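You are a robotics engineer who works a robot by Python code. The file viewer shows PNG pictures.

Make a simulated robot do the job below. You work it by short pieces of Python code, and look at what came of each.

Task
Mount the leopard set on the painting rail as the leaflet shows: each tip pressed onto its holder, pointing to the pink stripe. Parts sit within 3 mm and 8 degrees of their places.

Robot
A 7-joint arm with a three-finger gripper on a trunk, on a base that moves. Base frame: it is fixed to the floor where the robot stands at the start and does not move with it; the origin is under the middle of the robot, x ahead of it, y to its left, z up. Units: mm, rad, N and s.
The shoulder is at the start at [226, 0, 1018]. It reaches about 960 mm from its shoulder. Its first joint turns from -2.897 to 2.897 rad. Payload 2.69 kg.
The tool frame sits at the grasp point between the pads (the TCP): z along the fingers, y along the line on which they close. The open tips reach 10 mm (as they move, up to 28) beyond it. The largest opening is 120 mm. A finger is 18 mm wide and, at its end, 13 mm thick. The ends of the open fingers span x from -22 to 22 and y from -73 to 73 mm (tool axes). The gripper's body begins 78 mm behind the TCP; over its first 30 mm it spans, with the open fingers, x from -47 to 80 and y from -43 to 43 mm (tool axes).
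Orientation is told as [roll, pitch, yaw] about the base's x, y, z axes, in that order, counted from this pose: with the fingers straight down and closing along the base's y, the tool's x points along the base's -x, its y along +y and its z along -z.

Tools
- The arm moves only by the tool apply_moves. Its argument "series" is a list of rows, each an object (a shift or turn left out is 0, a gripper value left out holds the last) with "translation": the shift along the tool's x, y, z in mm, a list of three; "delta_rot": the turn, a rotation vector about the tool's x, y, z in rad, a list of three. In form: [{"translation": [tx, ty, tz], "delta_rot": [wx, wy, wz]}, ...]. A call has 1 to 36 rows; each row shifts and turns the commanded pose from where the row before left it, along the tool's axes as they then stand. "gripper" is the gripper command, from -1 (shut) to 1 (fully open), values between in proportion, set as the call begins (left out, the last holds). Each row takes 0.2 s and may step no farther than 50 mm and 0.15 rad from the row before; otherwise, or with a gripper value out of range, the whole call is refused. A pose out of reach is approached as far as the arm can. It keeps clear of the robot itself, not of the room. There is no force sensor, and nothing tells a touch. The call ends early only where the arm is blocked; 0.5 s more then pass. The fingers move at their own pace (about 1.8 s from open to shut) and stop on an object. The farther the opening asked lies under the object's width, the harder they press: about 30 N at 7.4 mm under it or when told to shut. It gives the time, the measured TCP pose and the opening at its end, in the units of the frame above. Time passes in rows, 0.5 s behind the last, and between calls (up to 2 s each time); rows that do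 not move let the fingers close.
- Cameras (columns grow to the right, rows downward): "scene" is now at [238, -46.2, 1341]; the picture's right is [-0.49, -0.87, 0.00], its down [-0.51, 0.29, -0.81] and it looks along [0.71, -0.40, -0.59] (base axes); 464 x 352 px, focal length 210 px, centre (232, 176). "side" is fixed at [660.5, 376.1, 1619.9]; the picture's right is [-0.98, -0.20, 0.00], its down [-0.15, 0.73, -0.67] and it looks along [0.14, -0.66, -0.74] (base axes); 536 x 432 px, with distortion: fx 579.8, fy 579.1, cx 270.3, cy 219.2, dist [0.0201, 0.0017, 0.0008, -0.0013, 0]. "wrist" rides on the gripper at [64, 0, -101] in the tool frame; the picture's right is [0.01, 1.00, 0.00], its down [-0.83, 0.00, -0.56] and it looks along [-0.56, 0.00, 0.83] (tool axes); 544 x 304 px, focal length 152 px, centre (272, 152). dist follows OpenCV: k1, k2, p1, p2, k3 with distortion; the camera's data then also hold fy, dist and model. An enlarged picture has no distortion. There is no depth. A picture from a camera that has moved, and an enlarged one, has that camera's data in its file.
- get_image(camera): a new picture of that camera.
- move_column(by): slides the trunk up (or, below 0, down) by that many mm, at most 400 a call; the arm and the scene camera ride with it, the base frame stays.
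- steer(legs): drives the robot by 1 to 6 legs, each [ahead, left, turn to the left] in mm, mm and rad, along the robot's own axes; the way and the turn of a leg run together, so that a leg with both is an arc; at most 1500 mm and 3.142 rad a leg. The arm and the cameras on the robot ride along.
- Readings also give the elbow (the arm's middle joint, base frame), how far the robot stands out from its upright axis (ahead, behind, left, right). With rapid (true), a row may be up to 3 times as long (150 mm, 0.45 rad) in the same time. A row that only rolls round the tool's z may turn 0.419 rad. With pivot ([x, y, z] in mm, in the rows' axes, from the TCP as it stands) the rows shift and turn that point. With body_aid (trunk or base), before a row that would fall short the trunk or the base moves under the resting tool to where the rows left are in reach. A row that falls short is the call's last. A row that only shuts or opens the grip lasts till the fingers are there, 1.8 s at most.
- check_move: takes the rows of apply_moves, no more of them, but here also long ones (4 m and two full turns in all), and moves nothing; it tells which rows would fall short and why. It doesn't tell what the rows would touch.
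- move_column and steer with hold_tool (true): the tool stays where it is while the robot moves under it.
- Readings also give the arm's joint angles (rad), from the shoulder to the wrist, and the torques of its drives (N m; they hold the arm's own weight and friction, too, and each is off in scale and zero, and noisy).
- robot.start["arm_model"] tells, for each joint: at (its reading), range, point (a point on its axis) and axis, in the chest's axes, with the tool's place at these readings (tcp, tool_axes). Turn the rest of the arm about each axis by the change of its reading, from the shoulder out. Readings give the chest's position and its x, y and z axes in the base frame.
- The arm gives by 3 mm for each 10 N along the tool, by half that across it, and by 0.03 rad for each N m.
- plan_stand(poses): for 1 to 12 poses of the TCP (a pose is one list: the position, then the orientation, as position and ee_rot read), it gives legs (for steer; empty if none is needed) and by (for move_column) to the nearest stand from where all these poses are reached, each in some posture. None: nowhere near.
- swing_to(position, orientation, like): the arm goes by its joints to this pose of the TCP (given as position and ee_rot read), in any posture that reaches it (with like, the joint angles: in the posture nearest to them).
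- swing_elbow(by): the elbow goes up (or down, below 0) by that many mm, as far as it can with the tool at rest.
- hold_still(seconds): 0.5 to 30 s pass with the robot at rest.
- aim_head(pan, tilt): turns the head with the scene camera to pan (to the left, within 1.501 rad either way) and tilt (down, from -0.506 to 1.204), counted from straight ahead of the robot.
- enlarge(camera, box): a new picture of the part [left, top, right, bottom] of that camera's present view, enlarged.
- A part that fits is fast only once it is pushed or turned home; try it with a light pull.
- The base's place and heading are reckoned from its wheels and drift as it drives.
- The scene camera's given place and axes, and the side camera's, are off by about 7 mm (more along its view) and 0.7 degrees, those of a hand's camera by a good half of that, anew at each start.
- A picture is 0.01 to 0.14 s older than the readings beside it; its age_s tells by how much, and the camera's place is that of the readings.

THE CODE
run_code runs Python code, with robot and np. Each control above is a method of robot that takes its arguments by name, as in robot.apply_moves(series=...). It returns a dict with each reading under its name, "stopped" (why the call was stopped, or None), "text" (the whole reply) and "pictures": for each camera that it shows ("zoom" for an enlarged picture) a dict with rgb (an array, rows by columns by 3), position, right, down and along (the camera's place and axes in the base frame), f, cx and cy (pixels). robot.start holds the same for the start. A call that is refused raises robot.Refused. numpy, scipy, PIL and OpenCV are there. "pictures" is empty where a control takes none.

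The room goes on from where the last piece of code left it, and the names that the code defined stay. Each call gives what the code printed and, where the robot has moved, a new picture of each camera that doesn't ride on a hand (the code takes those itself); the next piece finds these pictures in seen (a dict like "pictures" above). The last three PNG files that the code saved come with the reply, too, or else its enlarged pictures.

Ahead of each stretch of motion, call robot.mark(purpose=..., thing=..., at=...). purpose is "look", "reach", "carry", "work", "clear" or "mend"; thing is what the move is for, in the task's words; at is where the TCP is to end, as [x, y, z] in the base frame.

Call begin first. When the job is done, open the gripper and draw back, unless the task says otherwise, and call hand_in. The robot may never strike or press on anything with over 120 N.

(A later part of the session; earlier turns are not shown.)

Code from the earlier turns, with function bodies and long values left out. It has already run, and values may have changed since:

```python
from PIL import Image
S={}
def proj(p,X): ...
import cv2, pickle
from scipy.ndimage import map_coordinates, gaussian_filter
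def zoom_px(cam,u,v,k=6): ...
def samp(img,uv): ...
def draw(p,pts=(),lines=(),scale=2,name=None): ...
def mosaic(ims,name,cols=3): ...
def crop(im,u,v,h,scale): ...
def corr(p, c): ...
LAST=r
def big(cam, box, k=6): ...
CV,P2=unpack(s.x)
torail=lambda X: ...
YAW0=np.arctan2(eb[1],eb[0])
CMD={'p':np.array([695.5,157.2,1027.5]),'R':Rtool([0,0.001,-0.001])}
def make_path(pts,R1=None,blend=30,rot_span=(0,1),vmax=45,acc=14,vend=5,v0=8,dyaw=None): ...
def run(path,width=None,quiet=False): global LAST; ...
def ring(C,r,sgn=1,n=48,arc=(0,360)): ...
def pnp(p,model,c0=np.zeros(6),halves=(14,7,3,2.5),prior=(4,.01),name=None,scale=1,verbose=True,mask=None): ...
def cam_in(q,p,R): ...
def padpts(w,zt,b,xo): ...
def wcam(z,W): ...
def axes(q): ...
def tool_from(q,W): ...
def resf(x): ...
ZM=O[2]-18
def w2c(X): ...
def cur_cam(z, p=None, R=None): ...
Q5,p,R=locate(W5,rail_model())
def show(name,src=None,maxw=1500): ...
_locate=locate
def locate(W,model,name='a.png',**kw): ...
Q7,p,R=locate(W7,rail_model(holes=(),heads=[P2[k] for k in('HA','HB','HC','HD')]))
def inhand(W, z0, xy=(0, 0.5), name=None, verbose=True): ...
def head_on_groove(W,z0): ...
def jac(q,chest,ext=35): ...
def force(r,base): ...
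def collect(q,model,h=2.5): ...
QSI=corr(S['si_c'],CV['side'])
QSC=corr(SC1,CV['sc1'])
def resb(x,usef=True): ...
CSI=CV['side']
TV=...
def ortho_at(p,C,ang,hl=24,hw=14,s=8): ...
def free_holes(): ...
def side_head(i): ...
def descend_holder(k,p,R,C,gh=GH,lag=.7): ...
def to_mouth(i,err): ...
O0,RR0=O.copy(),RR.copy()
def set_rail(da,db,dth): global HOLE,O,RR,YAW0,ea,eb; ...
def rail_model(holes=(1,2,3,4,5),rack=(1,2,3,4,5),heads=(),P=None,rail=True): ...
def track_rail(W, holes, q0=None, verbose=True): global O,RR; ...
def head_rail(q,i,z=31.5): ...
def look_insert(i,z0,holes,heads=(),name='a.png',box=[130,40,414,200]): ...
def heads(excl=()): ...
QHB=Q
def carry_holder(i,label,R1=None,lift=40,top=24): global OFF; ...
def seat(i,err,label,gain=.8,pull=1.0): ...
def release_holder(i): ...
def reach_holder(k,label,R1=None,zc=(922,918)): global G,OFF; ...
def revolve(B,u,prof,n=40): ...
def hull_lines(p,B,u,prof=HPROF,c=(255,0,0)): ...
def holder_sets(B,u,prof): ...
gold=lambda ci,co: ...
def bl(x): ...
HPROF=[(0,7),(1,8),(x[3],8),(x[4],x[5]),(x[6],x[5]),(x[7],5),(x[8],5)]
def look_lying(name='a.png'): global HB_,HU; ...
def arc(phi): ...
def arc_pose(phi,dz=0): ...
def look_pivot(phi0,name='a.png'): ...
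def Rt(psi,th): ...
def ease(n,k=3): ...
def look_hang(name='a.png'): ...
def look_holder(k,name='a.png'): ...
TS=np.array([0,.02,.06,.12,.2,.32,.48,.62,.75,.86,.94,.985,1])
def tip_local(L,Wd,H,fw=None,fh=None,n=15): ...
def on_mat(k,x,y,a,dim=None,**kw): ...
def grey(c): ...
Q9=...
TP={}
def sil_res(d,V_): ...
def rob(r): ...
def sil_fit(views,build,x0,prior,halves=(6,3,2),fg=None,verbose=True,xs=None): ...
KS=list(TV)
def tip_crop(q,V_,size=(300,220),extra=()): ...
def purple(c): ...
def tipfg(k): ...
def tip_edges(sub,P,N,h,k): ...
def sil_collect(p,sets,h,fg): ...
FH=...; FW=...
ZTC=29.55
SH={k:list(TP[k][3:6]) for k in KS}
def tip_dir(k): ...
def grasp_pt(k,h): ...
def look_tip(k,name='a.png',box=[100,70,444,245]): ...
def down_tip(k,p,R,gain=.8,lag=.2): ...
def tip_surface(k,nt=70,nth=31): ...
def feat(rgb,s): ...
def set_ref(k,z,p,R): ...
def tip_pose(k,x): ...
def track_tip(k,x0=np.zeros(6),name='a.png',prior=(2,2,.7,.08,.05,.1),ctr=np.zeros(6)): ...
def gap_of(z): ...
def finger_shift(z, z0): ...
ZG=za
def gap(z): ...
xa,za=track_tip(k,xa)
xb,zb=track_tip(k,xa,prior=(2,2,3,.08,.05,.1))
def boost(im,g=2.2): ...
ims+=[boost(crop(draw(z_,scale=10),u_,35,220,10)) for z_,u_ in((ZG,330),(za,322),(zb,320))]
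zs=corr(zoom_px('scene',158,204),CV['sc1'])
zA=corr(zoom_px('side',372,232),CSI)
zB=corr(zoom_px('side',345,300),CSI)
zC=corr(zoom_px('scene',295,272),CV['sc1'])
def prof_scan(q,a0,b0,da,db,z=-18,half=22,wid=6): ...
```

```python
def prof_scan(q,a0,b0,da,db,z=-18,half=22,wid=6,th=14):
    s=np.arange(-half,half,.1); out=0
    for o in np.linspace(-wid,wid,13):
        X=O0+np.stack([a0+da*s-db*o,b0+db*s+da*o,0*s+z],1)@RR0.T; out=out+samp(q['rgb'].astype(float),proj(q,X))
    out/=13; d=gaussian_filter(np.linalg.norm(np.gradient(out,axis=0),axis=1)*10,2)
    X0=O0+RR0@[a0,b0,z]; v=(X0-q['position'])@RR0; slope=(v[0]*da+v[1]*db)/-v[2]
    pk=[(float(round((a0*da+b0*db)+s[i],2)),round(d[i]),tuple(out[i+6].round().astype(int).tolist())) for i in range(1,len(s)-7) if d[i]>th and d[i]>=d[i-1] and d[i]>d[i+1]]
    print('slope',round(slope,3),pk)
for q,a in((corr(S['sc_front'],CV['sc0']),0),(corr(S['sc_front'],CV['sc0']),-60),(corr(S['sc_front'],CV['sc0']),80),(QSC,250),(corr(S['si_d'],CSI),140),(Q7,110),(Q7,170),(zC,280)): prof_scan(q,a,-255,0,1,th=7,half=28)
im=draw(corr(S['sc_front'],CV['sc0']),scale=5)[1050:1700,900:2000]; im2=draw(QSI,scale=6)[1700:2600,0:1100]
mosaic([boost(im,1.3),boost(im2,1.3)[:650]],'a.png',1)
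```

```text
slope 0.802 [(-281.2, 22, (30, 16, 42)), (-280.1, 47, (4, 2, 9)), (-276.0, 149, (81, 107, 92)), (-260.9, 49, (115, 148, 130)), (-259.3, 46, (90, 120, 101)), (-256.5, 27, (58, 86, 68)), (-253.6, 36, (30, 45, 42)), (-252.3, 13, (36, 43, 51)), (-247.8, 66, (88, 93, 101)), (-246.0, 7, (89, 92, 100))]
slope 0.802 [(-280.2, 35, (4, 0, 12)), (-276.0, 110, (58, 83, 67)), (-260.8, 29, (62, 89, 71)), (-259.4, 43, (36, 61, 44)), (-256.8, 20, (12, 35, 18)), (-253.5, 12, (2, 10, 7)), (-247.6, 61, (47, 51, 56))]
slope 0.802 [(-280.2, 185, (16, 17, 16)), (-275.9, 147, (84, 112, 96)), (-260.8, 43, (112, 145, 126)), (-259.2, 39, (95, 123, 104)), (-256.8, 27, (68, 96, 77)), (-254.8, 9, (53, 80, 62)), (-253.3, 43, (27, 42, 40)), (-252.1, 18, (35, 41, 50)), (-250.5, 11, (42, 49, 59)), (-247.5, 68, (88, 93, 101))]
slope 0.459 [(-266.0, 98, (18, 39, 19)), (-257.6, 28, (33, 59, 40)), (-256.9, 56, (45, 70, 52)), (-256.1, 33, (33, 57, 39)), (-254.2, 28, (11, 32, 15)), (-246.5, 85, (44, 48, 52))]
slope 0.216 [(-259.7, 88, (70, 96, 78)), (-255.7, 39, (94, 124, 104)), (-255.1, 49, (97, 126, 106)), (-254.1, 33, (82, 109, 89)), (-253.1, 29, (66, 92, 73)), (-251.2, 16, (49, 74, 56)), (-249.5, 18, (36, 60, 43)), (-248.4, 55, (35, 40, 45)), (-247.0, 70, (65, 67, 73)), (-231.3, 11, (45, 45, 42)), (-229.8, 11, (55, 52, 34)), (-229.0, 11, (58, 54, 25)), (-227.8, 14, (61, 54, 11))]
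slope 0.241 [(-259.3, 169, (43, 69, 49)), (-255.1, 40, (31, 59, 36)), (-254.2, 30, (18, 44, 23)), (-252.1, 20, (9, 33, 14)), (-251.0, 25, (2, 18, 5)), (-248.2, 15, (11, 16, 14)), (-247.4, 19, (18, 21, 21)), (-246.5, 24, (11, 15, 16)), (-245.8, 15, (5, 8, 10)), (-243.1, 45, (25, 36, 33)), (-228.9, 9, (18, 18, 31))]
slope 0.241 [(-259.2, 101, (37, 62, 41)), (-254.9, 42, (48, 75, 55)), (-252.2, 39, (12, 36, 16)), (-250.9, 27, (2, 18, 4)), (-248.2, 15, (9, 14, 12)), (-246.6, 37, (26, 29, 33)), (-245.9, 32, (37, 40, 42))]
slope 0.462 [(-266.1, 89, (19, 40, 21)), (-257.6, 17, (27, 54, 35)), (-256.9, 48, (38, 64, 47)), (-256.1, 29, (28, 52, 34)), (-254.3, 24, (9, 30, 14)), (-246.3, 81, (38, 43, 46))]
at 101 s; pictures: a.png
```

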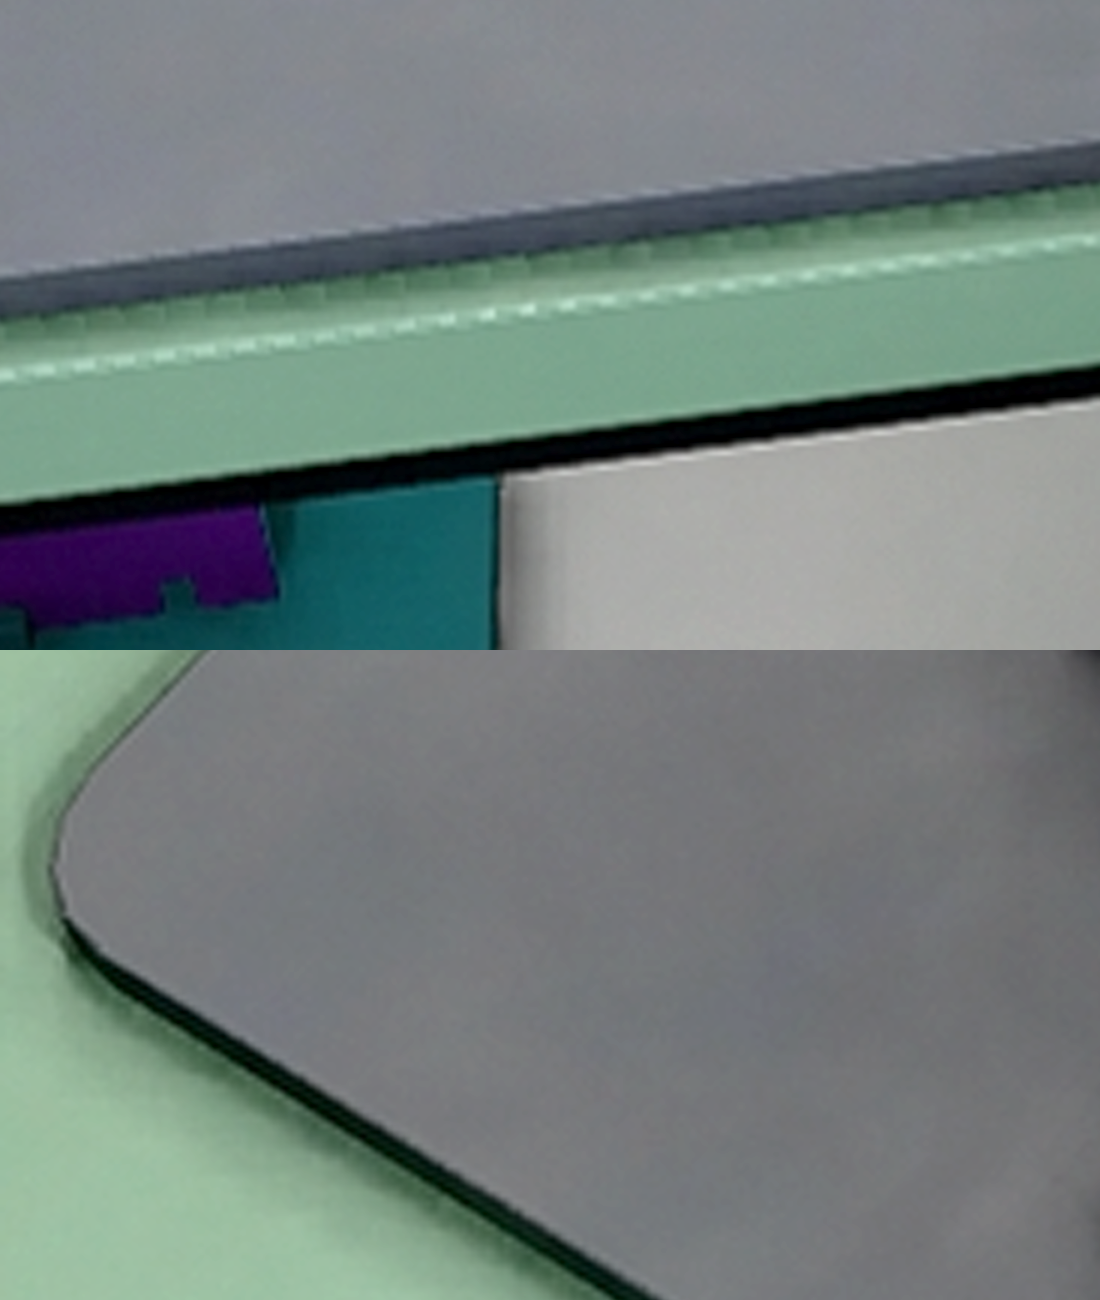

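```python
import inspect
from PIL import Image
for c in ['side','scene','wrist']:
    r=robot.get_image(camera=c)
    im=r['pictures'][c]['rgb']
    Image.fromarray(im).resize((im.shape[1]*2,im.shape[0]*2),Image.LANCZOS).save(f'v_{c}.png')
print(r['text'])
```

```text
taken
at 101 s; pictures: v_side.png, v_scene.png, v_wrist.png
```

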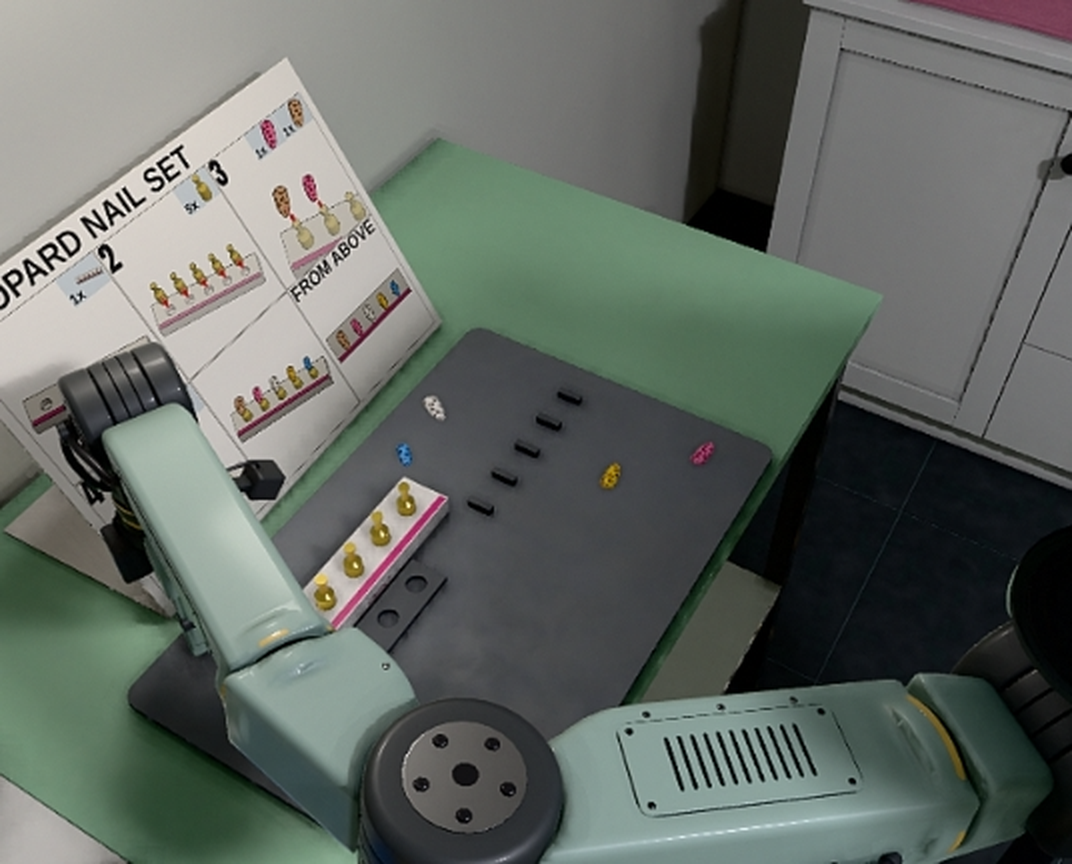

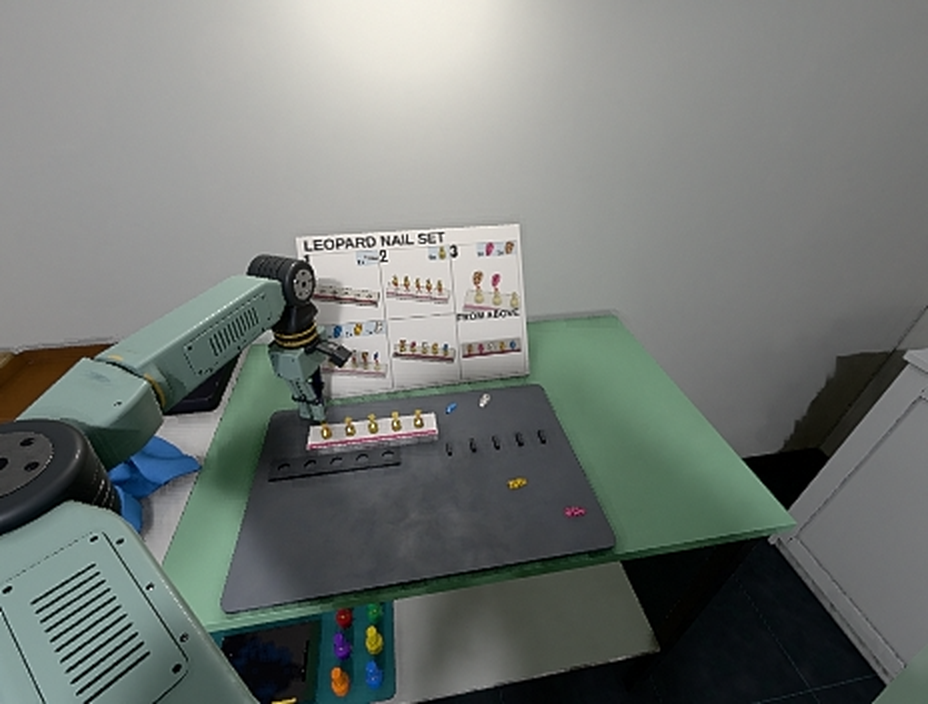

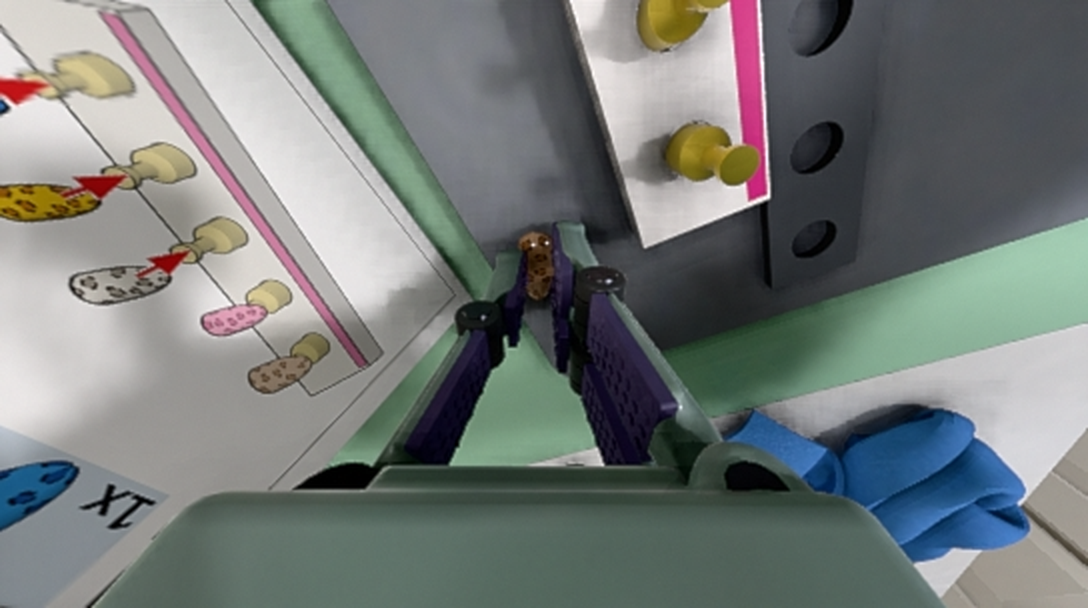

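```python
z=zoom_px('wrist',270,132); Image.fromarray(boost(z['rgb'],1.8)).resize((1400,int(1400*z['rgb'].shape[0]/z['rgb'].shape[1])),Image.LANCZOS).save('a.png')
print(z['rgb'].shape,z['f'])
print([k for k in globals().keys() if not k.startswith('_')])
```

```text
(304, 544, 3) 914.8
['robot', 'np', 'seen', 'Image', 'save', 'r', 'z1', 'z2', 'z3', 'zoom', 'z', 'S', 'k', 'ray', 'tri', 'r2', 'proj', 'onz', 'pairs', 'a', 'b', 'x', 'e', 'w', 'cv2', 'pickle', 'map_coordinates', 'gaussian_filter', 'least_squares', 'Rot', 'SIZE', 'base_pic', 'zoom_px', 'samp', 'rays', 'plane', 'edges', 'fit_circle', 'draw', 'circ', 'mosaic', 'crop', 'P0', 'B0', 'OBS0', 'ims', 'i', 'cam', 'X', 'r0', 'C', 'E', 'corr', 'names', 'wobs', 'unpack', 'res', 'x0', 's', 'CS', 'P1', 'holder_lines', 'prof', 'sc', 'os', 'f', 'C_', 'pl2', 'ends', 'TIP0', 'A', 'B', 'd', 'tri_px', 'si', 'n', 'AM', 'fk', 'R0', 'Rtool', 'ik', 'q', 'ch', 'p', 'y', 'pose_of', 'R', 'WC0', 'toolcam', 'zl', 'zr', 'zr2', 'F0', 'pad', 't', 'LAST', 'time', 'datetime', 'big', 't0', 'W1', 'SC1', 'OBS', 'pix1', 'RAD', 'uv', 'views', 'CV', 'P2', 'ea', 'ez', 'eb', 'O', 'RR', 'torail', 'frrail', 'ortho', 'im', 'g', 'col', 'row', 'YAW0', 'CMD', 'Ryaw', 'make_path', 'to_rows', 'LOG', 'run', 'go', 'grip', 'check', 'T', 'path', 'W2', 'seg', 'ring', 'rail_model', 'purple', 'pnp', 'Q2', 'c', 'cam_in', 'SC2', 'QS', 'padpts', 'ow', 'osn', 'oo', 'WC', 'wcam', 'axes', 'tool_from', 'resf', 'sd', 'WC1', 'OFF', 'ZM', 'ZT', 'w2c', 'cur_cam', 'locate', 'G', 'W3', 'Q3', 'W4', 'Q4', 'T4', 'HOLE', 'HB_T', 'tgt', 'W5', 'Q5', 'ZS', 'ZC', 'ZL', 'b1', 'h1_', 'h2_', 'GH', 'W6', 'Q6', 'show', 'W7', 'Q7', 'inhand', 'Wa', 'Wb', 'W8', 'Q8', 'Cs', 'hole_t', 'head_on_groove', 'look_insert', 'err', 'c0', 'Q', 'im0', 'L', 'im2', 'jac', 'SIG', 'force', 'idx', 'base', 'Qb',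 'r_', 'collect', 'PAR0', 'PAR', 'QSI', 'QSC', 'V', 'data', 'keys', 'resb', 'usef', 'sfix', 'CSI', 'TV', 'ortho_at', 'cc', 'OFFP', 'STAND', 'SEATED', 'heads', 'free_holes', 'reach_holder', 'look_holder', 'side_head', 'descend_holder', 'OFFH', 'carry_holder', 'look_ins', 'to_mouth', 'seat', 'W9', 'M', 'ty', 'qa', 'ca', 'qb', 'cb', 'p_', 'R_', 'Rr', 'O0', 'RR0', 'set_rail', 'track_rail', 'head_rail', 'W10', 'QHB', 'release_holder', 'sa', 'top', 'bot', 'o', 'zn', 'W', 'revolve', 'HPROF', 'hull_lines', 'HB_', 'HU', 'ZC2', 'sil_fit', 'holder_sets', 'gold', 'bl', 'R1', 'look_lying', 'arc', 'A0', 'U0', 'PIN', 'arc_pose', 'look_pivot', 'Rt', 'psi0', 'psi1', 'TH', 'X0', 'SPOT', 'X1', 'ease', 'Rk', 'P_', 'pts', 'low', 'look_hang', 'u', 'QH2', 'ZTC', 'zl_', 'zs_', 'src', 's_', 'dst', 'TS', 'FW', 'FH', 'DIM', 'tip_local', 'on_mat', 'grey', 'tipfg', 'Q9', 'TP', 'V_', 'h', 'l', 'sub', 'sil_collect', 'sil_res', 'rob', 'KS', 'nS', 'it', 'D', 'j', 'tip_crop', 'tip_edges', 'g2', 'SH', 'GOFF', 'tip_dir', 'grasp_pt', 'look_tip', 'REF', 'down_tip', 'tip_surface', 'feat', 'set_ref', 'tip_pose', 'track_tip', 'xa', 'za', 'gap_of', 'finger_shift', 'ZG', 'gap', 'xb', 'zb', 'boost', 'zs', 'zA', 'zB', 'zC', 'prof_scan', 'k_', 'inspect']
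at 101 s; pictures: a.png
```

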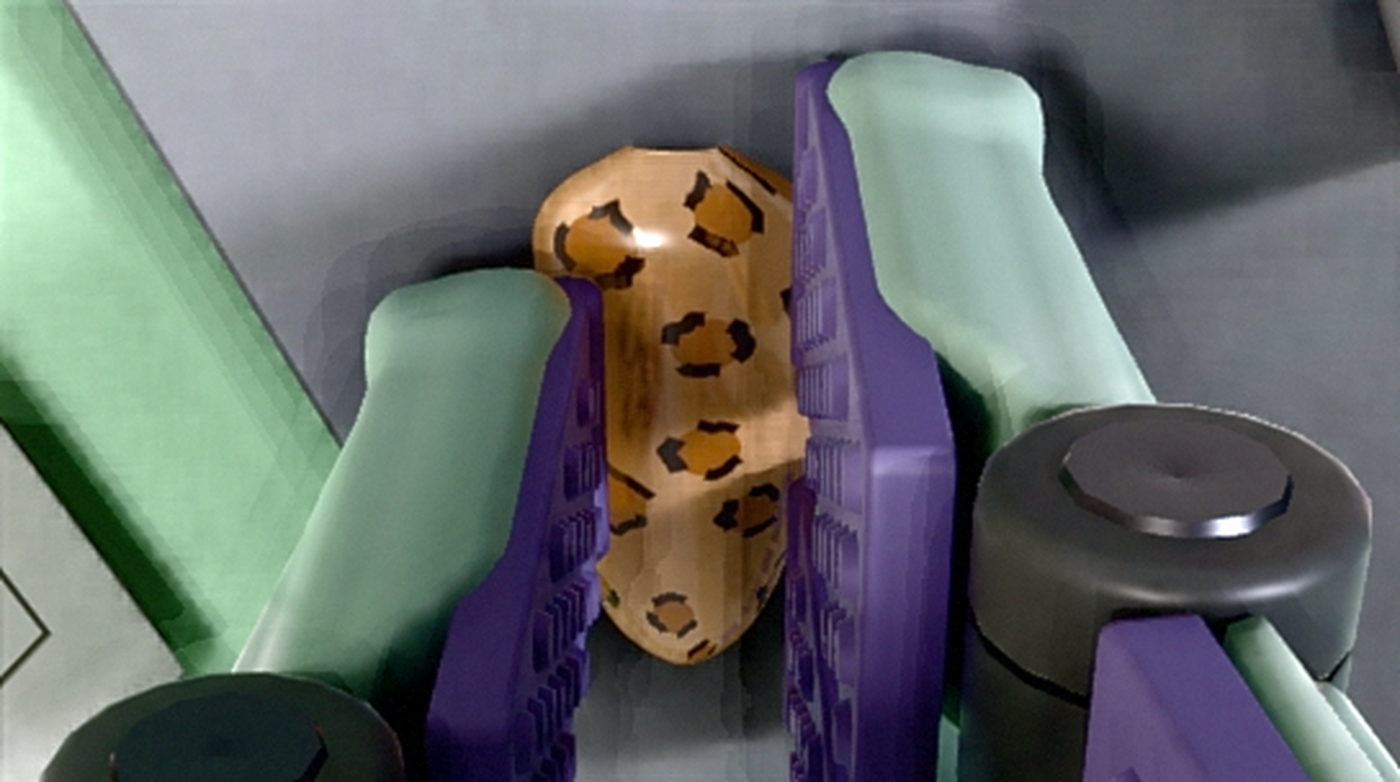

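```python
print(HPROF)
print({k:[(v.get('cam'),v['rgb'].shape,v['position'].round(0)) for v in TV[k]] for k in TV} if isinstance(TV,dict) else type(TV))
Wl=big('wrist',[0,10,200,270]); Image.fromarray(boost(Wl['rgb'],1.2)).save('a.png'); print(Wl['rgb'].shape)
```

```text
[(0, 7), (1, 8), (np.float64(19.943943901676572), 8), (np.float64(24.266944086505067), np.float64(3.1840201947158664)), (np.float64(33.46464641704791), np.float64(3.1840201947158664)), (np.float64(37.38667499392925), 5), (np.float64(40.098436536242765), 5)]
{'tan': [(None, (434, 536, 3), array([ 659.,  375., 1618.])), ('scene', (600, 1050, 3), array([ 433.,  -44., 1346.])), ('wrist', (1231, 1465, 3), array([728., -17., 986.])), ('wrist', (961, 1705, 3), array([ 869., -132.,  953.]))], 'blue': [(None, (434, 536, 3), array([ 659.,  375., 1618.])), ('scene', (600, 1050, 3), array([ 433.,  -44., 1346.])), ('wrist', (1231, 1465, 3), array([728., -17., 986.])), ('wrist', (961, 1705, 3), array([ 869., -132.,  953.]))], 'white': [(None, (434, 536, 3), array([ 659.,  375., 1618.])), ('scene', (600, 1050, 3), array([ 433.,  -44., 1346.])), ('wrist', (900, 1441, 3), array([ 635.,  153., 1126.]))], 'yellow': [(None, (434, 536, 3), array([ 659.,  375., 1618.])), ('scene', (600, 1050, 3), array([ 433.,  -44., 1346.])), ('wrist', (900, 1441, 3), array([ 635.,  153., 1126.])), ('wrist', (931, 2066, 3), array([ 652., -365.,  943.]))], 'pink': [('scene', (600, 1050, 3), array([ 433.,  -44., 1346.])), ('wrist', (931, 2066, 3), array([ 612., -183.,  942.])), ('side', (434, 536, 3), array([ 659.,  375., 1618.]))]}
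(1559, 1199, 3)
at 101 s; pictures: a.png
```

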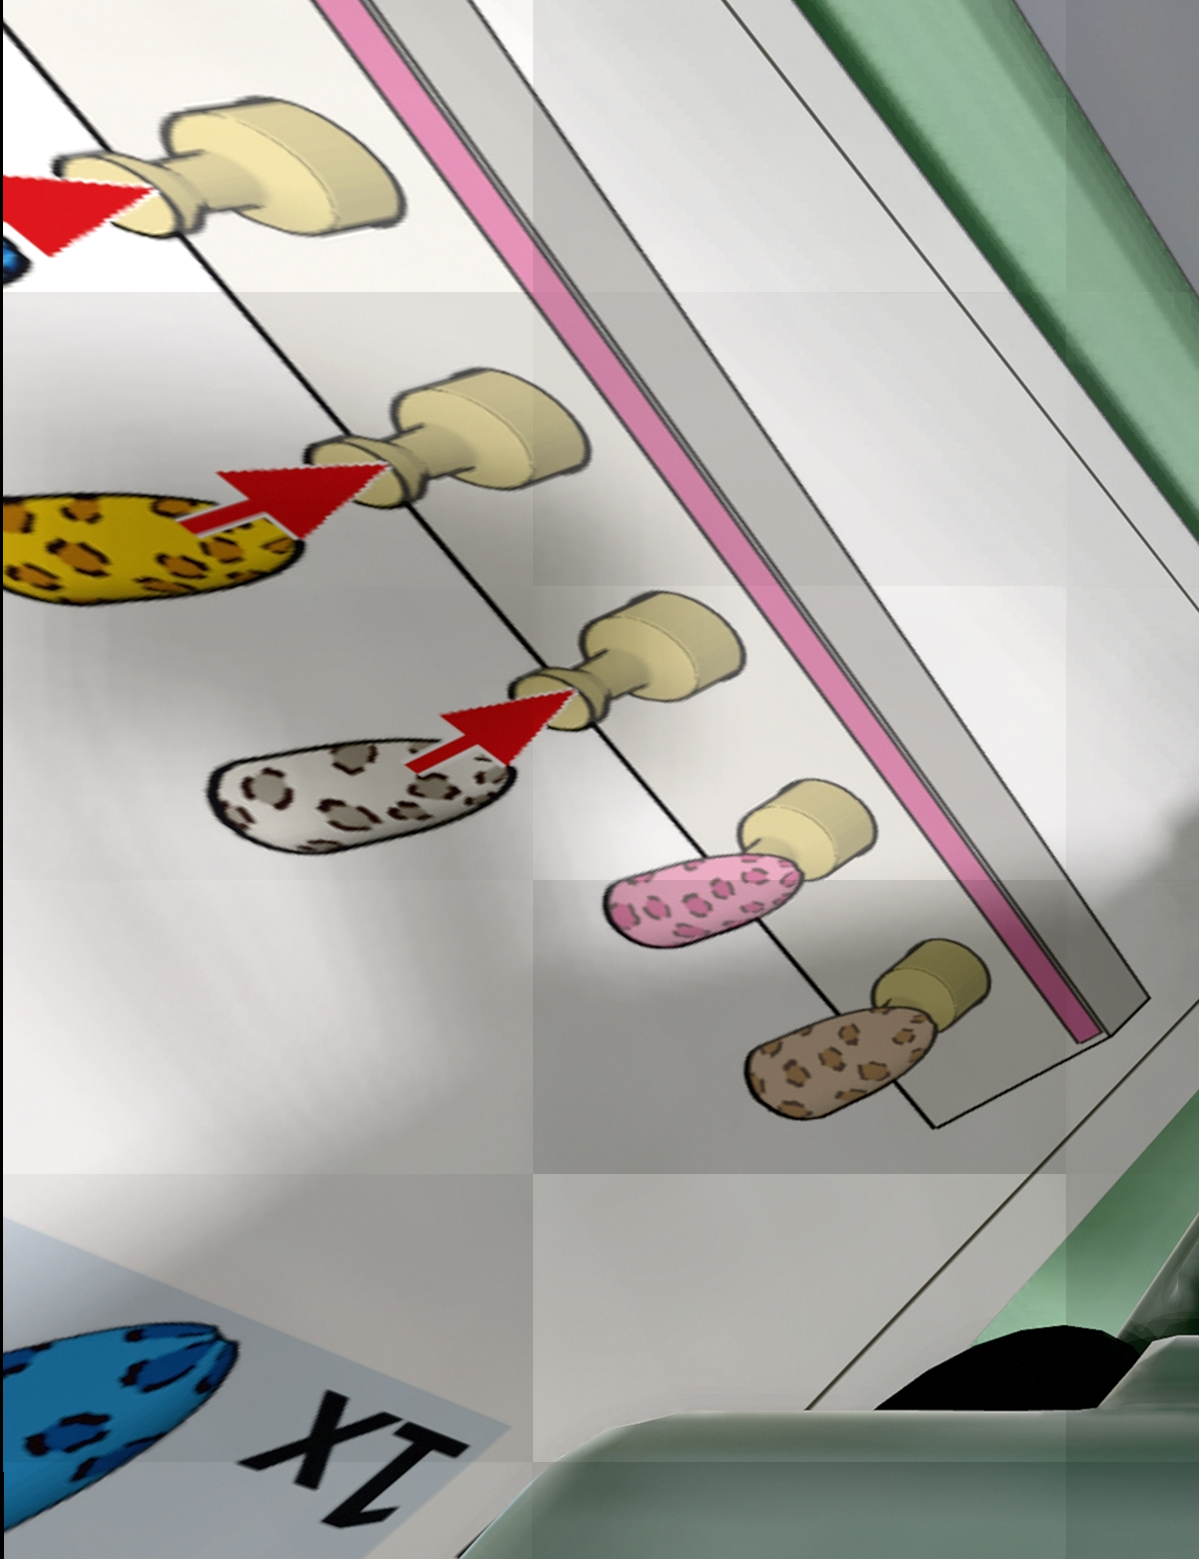

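```python
def raw_crop(q,V_,size=(370,280),g=1.6):
    uv=proj(q,V_); c=(uv.max(0)+uv.min(0))/2; sc=min(.8*size[0]/np.ptp(uv[:,0]),.8*size[1]/np.ptp(uv[:,1]))
    M=np.array([[sc,0,size[0]/2-sc*(c[0]-.5)-.5],[0,sc,size[1]/2-sc*(c[1]-.5)-.5]])
    return boost(cv2.warpAffine(q['rgb'],M,size,flags=cv2.INTER_CUBIC),g),sc
ims=[]
for k in TV:
    row=[]
    for q in TV[k]:
        V_=on_mat(k,*TP[k][:3],SH[k]); im,sc=raw_crop(q,V_)
        d=np.r_[TP[k][:2],ZM]-q['position']; el=np.degrees(np.arctan2(-d[2],np.hypot(*d[:2]))); az=np.degrees(np.arctan2(d[1],d[0])-TP[k][2])%360
        cv2.putText(im,f'{k} el{el:.0f} az{az:.0f} x{sc:.1f}',(4,16),cv2.FONT_HERSHEY_SIMPLEX,.5,(255,255,255),1); row.append(im)
    while len(row)<4: row.append(np.zeros_like(row[0]))
    ims+=row
mosaic(ims,'a.png',4)
```

```text
at 101 s; pictures: a.png
```

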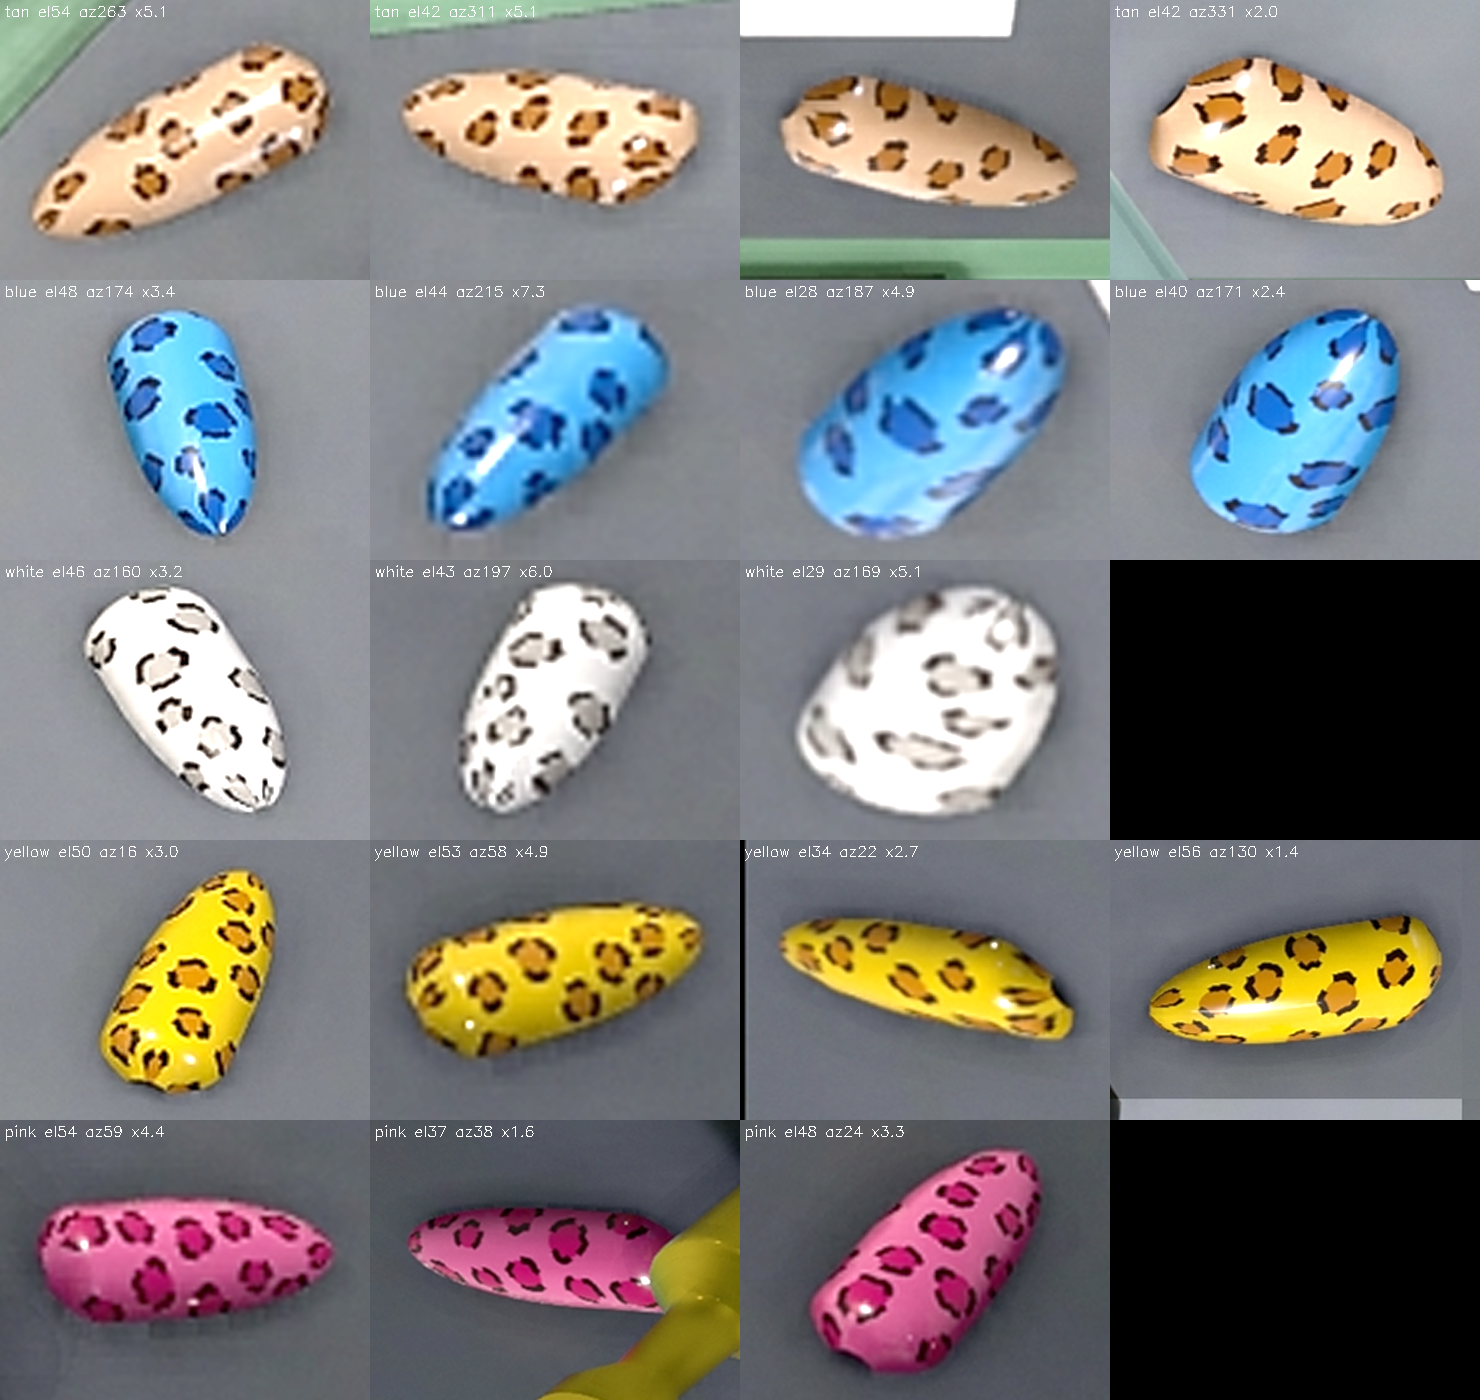

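```python
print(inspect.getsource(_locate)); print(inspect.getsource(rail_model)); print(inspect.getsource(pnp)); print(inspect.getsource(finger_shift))
W=big('wrist',[100,0,544,245]); Q,p,R=locate(W,rail_model(holes=(),heads=()),name='b.png')
print('tool',p,'off',p-CMD['p'],'fingertips above mat',p[2]-ZTC-ZM, 'rail frame',torail(p))
z=cur_cam(zoom_px('wrist',270,132),p,R); k='tan'
x=sil_fit([z],lambda x:[on_mat(k,x[0],x[1],x[2],SH[k])],TP[k][:3],[2,2,.1],fg=k,halves=(10,5,3))
print(R.T@(np.r_[x[:2],ZM]-p), x-TP[k][:3])
# centre of mass of the hull along the length
t=np.linspace(0,1,401); A=np.interp(t,TS,FW)*np.interp(t,TS,FH); print('COM solid',(A*t).sum()/A.sum(),'shell',(np.interp(t,TS,FW)*t).sum()/np.interp(t,TS,FW).sum())
```

```text
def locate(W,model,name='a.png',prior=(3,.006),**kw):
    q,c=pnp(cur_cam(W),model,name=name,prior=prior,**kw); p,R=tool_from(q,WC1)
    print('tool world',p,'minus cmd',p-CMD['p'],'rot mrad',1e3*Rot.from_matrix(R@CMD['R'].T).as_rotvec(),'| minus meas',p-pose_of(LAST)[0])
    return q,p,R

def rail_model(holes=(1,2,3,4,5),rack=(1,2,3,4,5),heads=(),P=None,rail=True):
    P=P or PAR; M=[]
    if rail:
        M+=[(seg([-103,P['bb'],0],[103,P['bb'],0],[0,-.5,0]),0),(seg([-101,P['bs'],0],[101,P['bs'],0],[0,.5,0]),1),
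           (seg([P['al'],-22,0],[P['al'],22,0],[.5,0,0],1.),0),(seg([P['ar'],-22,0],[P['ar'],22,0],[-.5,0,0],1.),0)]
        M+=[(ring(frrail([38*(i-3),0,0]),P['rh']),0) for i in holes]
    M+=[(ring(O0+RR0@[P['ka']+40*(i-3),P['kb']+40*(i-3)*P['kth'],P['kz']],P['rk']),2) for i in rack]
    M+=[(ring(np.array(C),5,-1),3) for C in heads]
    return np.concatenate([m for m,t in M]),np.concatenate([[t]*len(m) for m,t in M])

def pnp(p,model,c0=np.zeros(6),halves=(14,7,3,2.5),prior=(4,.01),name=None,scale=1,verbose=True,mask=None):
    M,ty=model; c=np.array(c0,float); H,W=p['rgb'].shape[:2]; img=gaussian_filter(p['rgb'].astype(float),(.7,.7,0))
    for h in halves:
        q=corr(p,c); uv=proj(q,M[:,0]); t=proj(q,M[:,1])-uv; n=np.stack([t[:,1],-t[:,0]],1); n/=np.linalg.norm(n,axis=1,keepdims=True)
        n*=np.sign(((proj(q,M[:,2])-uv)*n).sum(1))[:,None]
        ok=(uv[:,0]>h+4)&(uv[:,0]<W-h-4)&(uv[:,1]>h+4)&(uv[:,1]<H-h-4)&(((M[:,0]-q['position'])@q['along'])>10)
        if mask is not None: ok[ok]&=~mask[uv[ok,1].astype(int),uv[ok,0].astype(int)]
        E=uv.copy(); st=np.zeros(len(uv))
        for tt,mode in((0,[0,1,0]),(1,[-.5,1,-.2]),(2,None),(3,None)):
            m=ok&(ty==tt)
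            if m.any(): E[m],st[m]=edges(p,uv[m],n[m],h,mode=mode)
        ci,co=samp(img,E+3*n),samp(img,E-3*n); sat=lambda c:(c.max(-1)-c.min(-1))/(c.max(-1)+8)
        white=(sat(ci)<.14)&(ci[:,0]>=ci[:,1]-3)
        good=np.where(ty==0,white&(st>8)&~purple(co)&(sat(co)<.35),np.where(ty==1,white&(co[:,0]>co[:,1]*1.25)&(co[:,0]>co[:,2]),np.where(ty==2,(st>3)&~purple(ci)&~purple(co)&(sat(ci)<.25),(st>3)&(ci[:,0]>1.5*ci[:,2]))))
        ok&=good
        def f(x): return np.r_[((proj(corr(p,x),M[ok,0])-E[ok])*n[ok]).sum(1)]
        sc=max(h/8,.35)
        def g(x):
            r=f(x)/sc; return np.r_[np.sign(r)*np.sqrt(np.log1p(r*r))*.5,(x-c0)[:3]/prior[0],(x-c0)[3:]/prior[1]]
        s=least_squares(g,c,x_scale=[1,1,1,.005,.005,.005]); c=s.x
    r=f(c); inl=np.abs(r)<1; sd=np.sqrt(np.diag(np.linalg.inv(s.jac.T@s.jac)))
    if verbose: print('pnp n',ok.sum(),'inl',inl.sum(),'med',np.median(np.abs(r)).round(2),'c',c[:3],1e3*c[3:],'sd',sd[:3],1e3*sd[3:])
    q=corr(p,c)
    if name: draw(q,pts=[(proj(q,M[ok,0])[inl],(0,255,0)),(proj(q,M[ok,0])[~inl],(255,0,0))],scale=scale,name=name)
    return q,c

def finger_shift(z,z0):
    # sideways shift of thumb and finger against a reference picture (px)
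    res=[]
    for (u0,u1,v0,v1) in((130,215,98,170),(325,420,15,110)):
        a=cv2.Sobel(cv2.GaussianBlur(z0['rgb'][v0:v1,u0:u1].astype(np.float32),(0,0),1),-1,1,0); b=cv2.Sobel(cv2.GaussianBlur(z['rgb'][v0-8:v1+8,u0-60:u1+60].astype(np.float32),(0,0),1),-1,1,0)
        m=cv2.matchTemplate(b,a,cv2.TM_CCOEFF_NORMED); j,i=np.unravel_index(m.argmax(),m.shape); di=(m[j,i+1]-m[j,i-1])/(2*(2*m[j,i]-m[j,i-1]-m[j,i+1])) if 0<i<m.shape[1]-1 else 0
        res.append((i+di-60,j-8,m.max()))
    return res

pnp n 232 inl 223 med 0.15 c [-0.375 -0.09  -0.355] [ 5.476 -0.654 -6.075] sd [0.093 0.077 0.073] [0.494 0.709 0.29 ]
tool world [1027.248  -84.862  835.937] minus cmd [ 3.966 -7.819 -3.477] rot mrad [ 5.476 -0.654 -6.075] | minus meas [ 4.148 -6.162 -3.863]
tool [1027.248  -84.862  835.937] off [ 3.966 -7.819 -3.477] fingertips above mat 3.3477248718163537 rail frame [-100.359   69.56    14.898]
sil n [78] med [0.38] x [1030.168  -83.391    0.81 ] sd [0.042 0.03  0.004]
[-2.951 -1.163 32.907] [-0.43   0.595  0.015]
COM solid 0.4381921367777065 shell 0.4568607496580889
at 101 s; pictures: b.png
```

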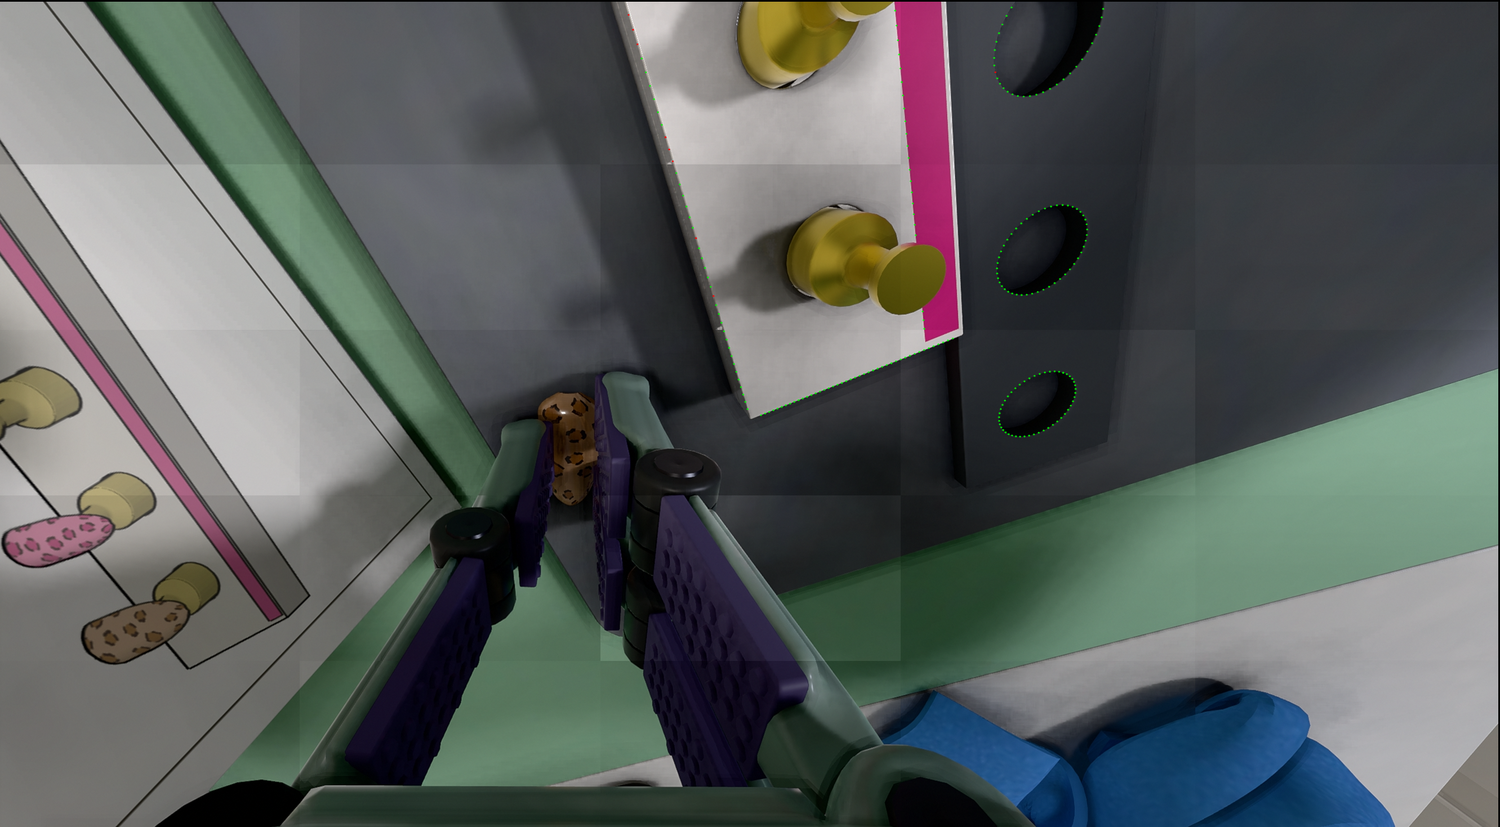

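```python
TP['tan'][:3]=x
def hold(n=1): return [(CMD['p'].copy(),CMD['R'].copy())]*n
EDGE_L=-184.3; EDGE_R=325.
def r0(X): return (np.asarray(X)-O0)@RR0
def w0(X): return O0+np.asarray(X,float)@RR0.T
endw=w0([EDGE_L+1.3,62,ZM+ZTC-O0[2]])
robot.mark(purpose='mend',thing='tan tip',at=[float(v) for v in w2c(endw)])
d=R@np.array([1.5,-.8,0])+[0,0,-4.1]
run(hold(1)+make_path([CMD['p']+d],vmax=2,acc=1,v0=1.2,vend=1),width=20.5)
zs0,p,R=look_tip('tan'); tau0=np.array(LAST['joint torques'])
run(hold(1),width=13.5); print('F',force(LAST,tau0))
z=zoom_px('wrist',270,132); gap(z)
zs1,p,R=look_tip('tan',name='c.png')
```

```text
5 rows; stopped: None cmd [1022.802  -78.674  835.305] meas-cmd [ 0.698 -3.526  1.395] rot(mrad) [ 1.373  2.848 -1.487] w 20.0
  q [-0.538, 1.728, 1.627, 1.332, 1.405, 1.557, 1.552] tau [-0.19, 24.83, -8.52, -0.51, 0.03, 0.01, -0.04] chest [321.3, -0.2, 1017.6]
pnp n 150 inl 149 med 0.13 c [ 0.119 -0.811  0.663] [ 5.243  1.314 -5.884] sd [0.195 0.105 0.204] [0.786 1.483 0.538]
tool world [1027.054  -87.228  832.742] minus cmd [ 4.251 -8.554 -2.562] rot mrad [ 5.243  1.314 -5.884] | minus meas [ 3.554 -5.028 -3.958]
sil n [186] med [0.8] x [1030.136  -83.359    0.802] sd [0.025 0.024 0.003]
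moved [-0.032  0.032 -0.008]
grasp pt in tool [-1.42   0.482  0.16 ] dir [-1.     0.008  0.003] fingertips above mat 0.15348124533215923
1 rows; stopped: None cmd [1022.802  -78.674  835.305] meas-cmd [ 0.498 -3.326  1.495] rot(mrad) [ 2.767  4.283 -1.488] w 13.2
  q [-0.538, 1.728, 1.627, 1.332, 1.405, 1.559, 1.552] tau [0.08, 25.56, -8.57, -0.86, 0.01, -0.16, 0.01] chest [321.2, -0.2, 1017.7]
F [ 0.464 -0.345  0.536]
gap 13.7 dv 0 0 match 0.9 0.97
pnp n 150 inl 149 med 0.13 c [-0.142 -0.687  0.772] [ 5.25   1.149 -6.149] sd [0.184 0.103 0.195] [0.782 1.401 0.524]
tool world [1026.821  -87.116  832.86 ] minus cmd [ 4.019 -8.442 -2.445] rot mrad [ 5.25   1.149 -6.149] | minus meas [ 3.521 -5.116 -3.94 ]
sil n [82] med [0.34] x [1030.208  -83.428    0.801] sd [0.034 0.033 0.004]
moved [ 0.072 -0.068 -0.002]
grasp pt in tool [-1.504  0.144  0.276] dir [-1.     0.006  0.003] fingertips above mat 0.27097397800469025
at 103 s; pictures: scene, side, a.png, b.png, c.png
```

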